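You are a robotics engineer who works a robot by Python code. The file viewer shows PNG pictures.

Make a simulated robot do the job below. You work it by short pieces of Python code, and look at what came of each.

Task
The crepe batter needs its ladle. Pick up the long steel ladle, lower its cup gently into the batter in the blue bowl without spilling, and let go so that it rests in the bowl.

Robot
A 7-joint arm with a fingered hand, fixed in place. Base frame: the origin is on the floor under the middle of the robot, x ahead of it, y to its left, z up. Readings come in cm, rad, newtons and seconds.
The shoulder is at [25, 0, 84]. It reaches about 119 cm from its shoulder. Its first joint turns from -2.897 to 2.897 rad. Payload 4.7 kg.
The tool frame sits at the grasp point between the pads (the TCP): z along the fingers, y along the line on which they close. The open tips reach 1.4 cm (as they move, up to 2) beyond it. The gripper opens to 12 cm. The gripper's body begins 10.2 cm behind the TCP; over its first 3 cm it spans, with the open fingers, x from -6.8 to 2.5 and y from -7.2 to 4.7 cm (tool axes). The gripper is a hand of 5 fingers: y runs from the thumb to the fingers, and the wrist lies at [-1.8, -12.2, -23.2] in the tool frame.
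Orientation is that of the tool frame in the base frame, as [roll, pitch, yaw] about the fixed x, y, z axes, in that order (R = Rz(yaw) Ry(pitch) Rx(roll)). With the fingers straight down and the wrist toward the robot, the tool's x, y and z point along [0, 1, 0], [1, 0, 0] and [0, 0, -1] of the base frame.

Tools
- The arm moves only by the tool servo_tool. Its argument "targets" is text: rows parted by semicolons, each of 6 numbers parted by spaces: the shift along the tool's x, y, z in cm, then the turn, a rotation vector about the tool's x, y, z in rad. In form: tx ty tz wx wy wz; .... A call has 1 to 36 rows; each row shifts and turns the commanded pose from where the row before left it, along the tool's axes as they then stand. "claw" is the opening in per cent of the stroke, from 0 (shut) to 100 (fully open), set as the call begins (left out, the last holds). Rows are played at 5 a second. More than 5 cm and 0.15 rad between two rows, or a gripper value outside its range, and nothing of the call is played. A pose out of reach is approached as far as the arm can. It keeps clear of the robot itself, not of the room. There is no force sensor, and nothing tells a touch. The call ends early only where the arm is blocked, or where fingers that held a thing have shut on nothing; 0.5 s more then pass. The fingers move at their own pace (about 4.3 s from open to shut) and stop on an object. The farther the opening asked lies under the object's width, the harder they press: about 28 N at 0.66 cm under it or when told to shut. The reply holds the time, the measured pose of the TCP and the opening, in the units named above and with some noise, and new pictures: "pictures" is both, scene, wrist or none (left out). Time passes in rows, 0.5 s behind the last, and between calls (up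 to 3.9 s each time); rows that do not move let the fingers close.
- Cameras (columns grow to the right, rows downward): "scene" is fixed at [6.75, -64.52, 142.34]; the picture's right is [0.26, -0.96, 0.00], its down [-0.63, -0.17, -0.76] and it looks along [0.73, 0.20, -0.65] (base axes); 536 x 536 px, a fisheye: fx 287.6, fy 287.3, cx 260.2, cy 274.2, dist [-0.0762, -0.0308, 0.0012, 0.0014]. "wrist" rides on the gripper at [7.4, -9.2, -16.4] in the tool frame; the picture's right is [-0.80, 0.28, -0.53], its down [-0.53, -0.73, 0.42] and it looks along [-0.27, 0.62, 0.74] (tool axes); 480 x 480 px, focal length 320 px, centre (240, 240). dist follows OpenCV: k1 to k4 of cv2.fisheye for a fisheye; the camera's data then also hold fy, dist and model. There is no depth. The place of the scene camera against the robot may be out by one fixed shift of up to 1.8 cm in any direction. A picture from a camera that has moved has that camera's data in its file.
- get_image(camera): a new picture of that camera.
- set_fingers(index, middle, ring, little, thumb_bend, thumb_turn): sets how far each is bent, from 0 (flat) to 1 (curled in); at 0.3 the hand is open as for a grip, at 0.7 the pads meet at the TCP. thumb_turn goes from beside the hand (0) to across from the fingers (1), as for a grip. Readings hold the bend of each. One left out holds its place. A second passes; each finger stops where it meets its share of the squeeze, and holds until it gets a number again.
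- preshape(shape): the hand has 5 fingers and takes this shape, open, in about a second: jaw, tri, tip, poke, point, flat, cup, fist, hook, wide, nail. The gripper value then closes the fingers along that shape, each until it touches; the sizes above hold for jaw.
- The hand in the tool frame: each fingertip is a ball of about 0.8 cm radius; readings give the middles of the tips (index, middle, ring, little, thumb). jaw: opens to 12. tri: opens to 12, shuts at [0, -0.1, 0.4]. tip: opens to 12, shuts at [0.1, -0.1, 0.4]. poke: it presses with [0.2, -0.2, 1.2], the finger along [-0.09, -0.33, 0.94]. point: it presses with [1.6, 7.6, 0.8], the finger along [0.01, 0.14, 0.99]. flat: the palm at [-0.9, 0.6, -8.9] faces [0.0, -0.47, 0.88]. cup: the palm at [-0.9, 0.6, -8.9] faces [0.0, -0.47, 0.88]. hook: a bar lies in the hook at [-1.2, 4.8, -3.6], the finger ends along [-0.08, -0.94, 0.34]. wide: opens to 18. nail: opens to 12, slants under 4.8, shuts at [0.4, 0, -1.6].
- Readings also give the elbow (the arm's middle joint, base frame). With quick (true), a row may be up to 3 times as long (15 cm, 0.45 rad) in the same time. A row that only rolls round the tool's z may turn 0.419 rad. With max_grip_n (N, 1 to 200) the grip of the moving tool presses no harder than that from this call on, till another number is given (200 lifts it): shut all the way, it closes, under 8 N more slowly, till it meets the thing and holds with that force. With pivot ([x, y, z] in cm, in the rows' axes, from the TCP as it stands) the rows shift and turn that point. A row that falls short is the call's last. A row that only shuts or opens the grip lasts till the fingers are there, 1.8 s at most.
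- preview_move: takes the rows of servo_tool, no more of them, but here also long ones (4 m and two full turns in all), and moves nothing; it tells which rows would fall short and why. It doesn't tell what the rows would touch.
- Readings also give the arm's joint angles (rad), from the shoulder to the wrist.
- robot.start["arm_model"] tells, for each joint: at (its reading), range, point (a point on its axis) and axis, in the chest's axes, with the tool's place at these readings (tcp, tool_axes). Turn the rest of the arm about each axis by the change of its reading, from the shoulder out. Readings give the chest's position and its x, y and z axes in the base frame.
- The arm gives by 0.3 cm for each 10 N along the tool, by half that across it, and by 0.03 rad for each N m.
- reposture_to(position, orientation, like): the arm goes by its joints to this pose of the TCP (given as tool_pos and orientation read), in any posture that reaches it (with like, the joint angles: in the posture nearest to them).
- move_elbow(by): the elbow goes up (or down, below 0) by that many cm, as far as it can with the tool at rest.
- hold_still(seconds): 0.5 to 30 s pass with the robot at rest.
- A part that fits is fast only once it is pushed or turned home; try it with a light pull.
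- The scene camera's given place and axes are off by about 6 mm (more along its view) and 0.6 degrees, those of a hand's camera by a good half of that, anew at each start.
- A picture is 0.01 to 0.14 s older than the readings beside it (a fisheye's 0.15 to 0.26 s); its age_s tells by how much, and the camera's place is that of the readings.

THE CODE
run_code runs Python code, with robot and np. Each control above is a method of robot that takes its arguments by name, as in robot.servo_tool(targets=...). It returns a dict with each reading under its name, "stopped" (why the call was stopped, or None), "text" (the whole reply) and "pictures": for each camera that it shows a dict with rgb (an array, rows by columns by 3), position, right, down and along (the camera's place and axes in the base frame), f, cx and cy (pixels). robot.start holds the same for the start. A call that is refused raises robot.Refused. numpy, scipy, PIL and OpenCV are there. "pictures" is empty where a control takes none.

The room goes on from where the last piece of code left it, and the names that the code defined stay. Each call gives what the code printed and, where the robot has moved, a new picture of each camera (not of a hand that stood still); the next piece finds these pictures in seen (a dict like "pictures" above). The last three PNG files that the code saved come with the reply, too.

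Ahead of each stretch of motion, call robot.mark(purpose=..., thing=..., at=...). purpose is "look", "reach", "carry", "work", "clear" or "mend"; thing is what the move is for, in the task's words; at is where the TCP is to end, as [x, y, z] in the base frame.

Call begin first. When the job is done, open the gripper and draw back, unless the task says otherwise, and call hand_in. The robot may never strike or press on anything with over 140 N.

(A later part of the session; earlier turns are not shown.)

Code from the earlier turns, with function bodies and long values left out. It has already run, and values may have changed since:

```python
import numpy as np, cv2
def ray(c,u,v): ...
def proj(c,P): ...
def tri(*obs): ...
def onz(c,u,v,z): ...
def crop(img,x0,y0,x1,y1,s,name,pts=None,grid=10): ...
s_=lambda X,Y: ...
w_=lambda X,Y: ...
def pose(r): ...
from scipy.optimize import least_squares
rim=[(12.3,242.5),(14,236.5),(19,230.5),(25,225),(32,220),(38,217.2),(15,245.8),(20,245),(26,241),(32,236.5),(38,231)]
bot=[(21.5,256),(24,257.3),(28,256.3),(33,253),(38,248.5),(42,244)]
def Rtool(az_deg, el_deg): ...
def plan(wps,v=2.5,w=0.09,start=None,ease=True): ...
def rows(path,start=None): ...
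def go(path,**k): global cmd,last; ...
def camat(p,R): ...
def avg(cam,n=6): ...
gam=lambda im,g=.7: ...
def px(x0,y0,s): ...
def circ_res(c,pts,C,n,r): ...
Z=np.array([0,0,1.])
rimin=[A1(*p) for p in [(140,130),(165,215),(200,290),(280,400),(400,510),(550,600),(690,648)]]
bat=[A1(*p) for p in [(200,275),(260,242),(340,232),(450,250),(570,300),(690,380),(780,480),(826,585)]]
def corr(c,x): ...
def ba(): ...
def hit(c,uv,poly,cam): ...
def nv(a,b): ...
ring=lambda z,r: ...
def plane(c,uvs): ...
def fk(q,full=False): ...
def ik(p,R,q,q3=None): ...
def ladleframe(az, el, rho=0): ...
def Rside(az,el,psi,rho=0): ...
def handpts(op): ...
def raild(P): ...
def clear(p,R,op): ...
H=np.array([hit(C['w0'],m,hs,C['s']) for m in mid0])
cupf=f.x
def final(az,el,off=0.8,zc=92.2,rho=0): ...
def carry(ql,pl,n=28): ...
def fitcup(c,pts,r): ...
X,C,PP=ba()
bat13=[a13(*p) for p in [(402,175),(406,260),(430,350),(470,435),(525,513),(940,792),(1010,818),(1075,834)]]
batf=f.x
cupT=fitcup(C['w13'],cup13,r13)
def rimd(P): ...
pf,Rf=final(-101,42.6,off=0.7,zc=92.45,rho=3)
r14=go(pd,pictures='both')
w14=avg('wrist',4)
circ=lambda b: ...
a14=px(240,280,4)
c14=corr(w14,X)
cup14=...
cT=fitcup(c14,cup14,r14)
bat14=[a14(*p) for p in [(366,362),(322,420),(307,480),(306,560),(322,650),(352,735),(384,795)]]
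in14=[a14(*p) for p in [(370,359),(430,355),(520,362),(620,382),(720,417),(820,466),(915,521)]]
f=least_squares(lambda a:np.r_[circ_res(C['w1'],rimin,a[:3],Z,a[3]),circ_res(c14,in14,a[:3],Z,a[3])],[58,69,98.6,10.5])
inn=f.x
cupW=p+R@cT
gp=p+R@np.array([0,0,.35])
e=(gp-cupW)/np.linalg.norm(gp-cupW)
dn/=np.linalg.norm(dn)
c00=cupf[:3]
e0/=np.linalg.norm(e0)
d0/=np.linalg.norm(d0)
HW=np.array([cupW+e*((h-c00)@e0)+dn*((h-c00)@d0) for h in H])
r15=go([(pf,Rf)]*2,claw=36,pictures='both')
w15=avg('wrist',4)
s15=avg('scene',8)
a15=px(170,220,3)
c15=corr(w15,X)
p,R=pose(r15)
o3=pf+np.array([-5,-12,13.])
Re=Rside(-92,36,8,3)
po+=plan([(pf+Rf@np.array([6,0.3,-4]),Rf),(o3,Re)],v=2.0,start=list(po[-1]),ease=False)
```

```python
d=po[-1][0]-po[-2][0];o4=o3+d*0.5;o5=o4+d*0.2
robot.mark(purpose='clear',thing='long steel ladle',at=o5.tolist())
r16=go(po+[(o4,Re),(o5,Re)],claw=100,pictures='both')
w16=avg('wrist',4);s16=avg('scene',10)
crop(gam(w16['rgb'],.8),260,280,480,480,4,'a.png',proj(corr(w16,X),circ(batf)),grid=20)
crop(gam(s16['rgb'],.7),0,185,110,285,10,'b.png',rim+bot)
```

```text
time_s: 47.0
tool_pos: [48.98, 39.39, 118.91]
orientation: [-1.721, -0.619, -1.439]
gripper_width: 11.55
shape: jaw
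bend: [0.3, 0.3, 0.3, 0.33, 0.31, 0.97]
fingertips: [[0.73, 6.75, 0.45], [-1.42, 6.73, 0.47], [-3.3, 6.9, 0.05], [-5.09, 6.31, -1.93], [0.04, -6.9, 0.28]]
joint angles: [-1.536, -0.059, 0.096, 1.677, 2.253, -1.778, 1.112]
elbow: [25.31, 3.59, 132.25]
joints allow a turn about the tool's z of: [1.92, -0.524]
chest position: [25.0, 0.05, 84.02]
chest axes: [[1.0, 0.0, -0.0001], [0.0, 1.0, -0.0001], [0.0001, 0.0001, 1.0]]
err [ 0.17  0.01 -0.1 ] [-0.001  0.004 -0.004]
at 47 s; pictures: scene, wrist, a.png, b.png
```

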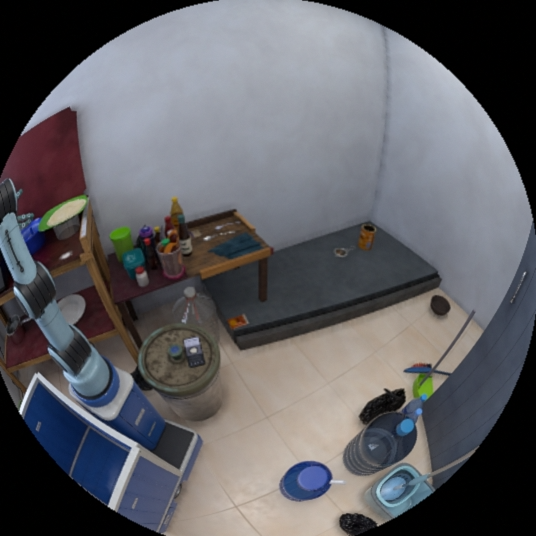

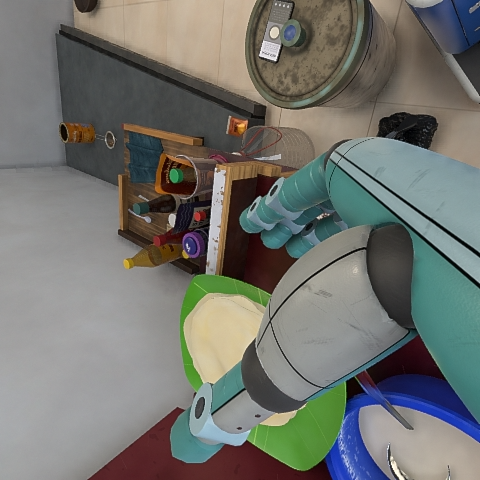

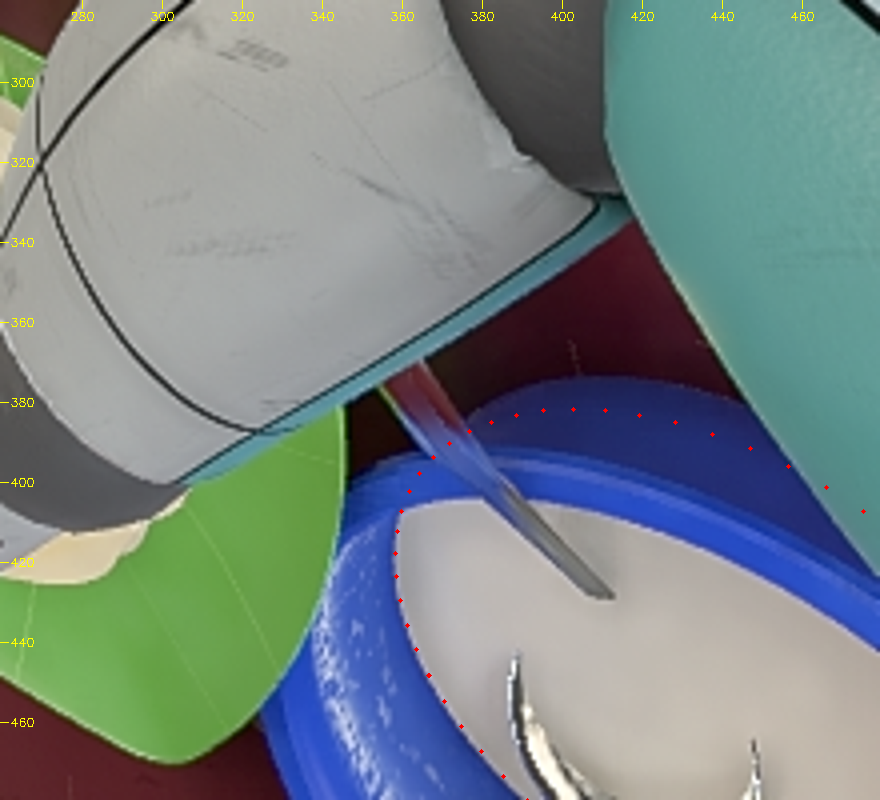

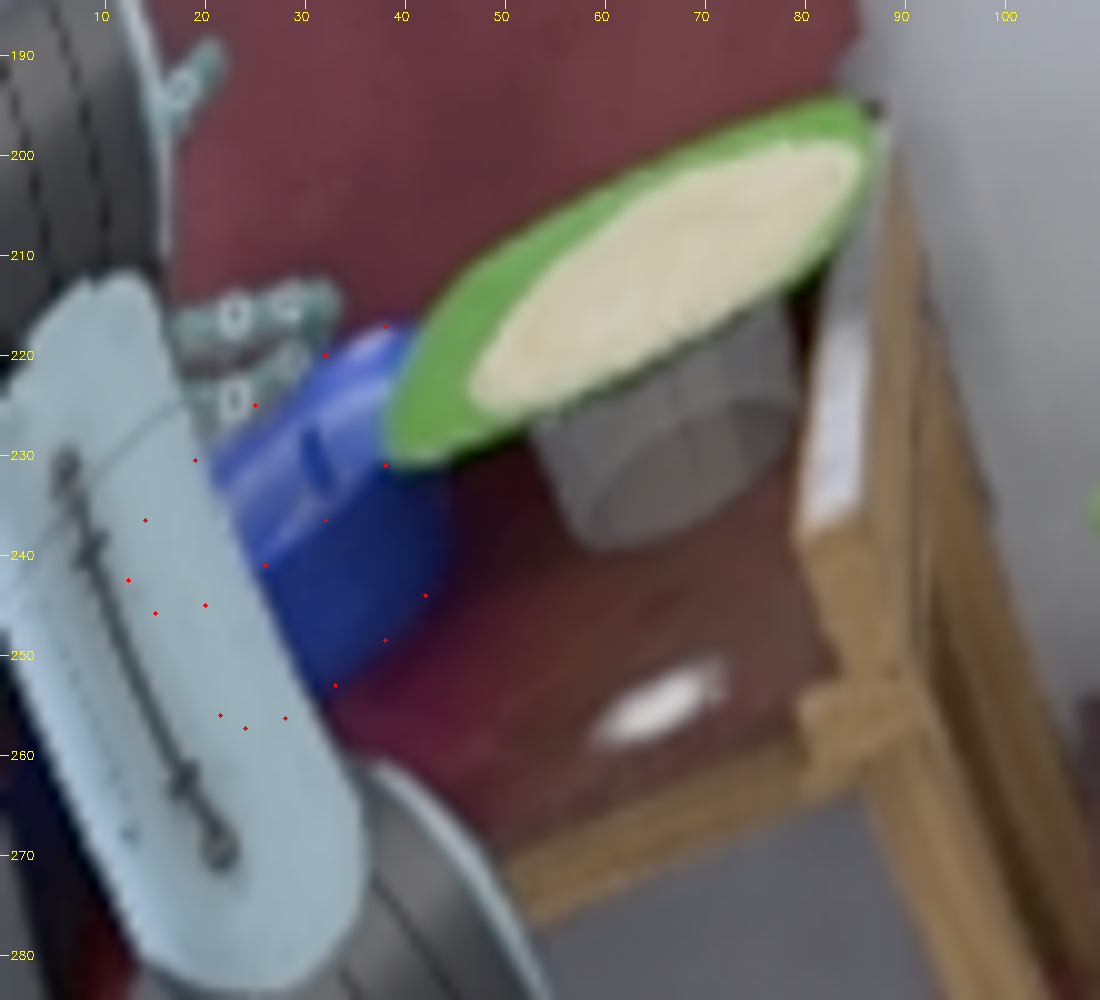

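```python
print(onz(corr(w16,X),*px(260,280,4)(603,598),91.45),'at release',onz(c15,*a15(647,628),91.45))
```

```text
[59.2  66.57 91.45] at release [59.09 66.41 91.45]
at 47 s; pictures: none, as the robot has not moved
```

Request:
hand_in()

```text
Handed in.
```

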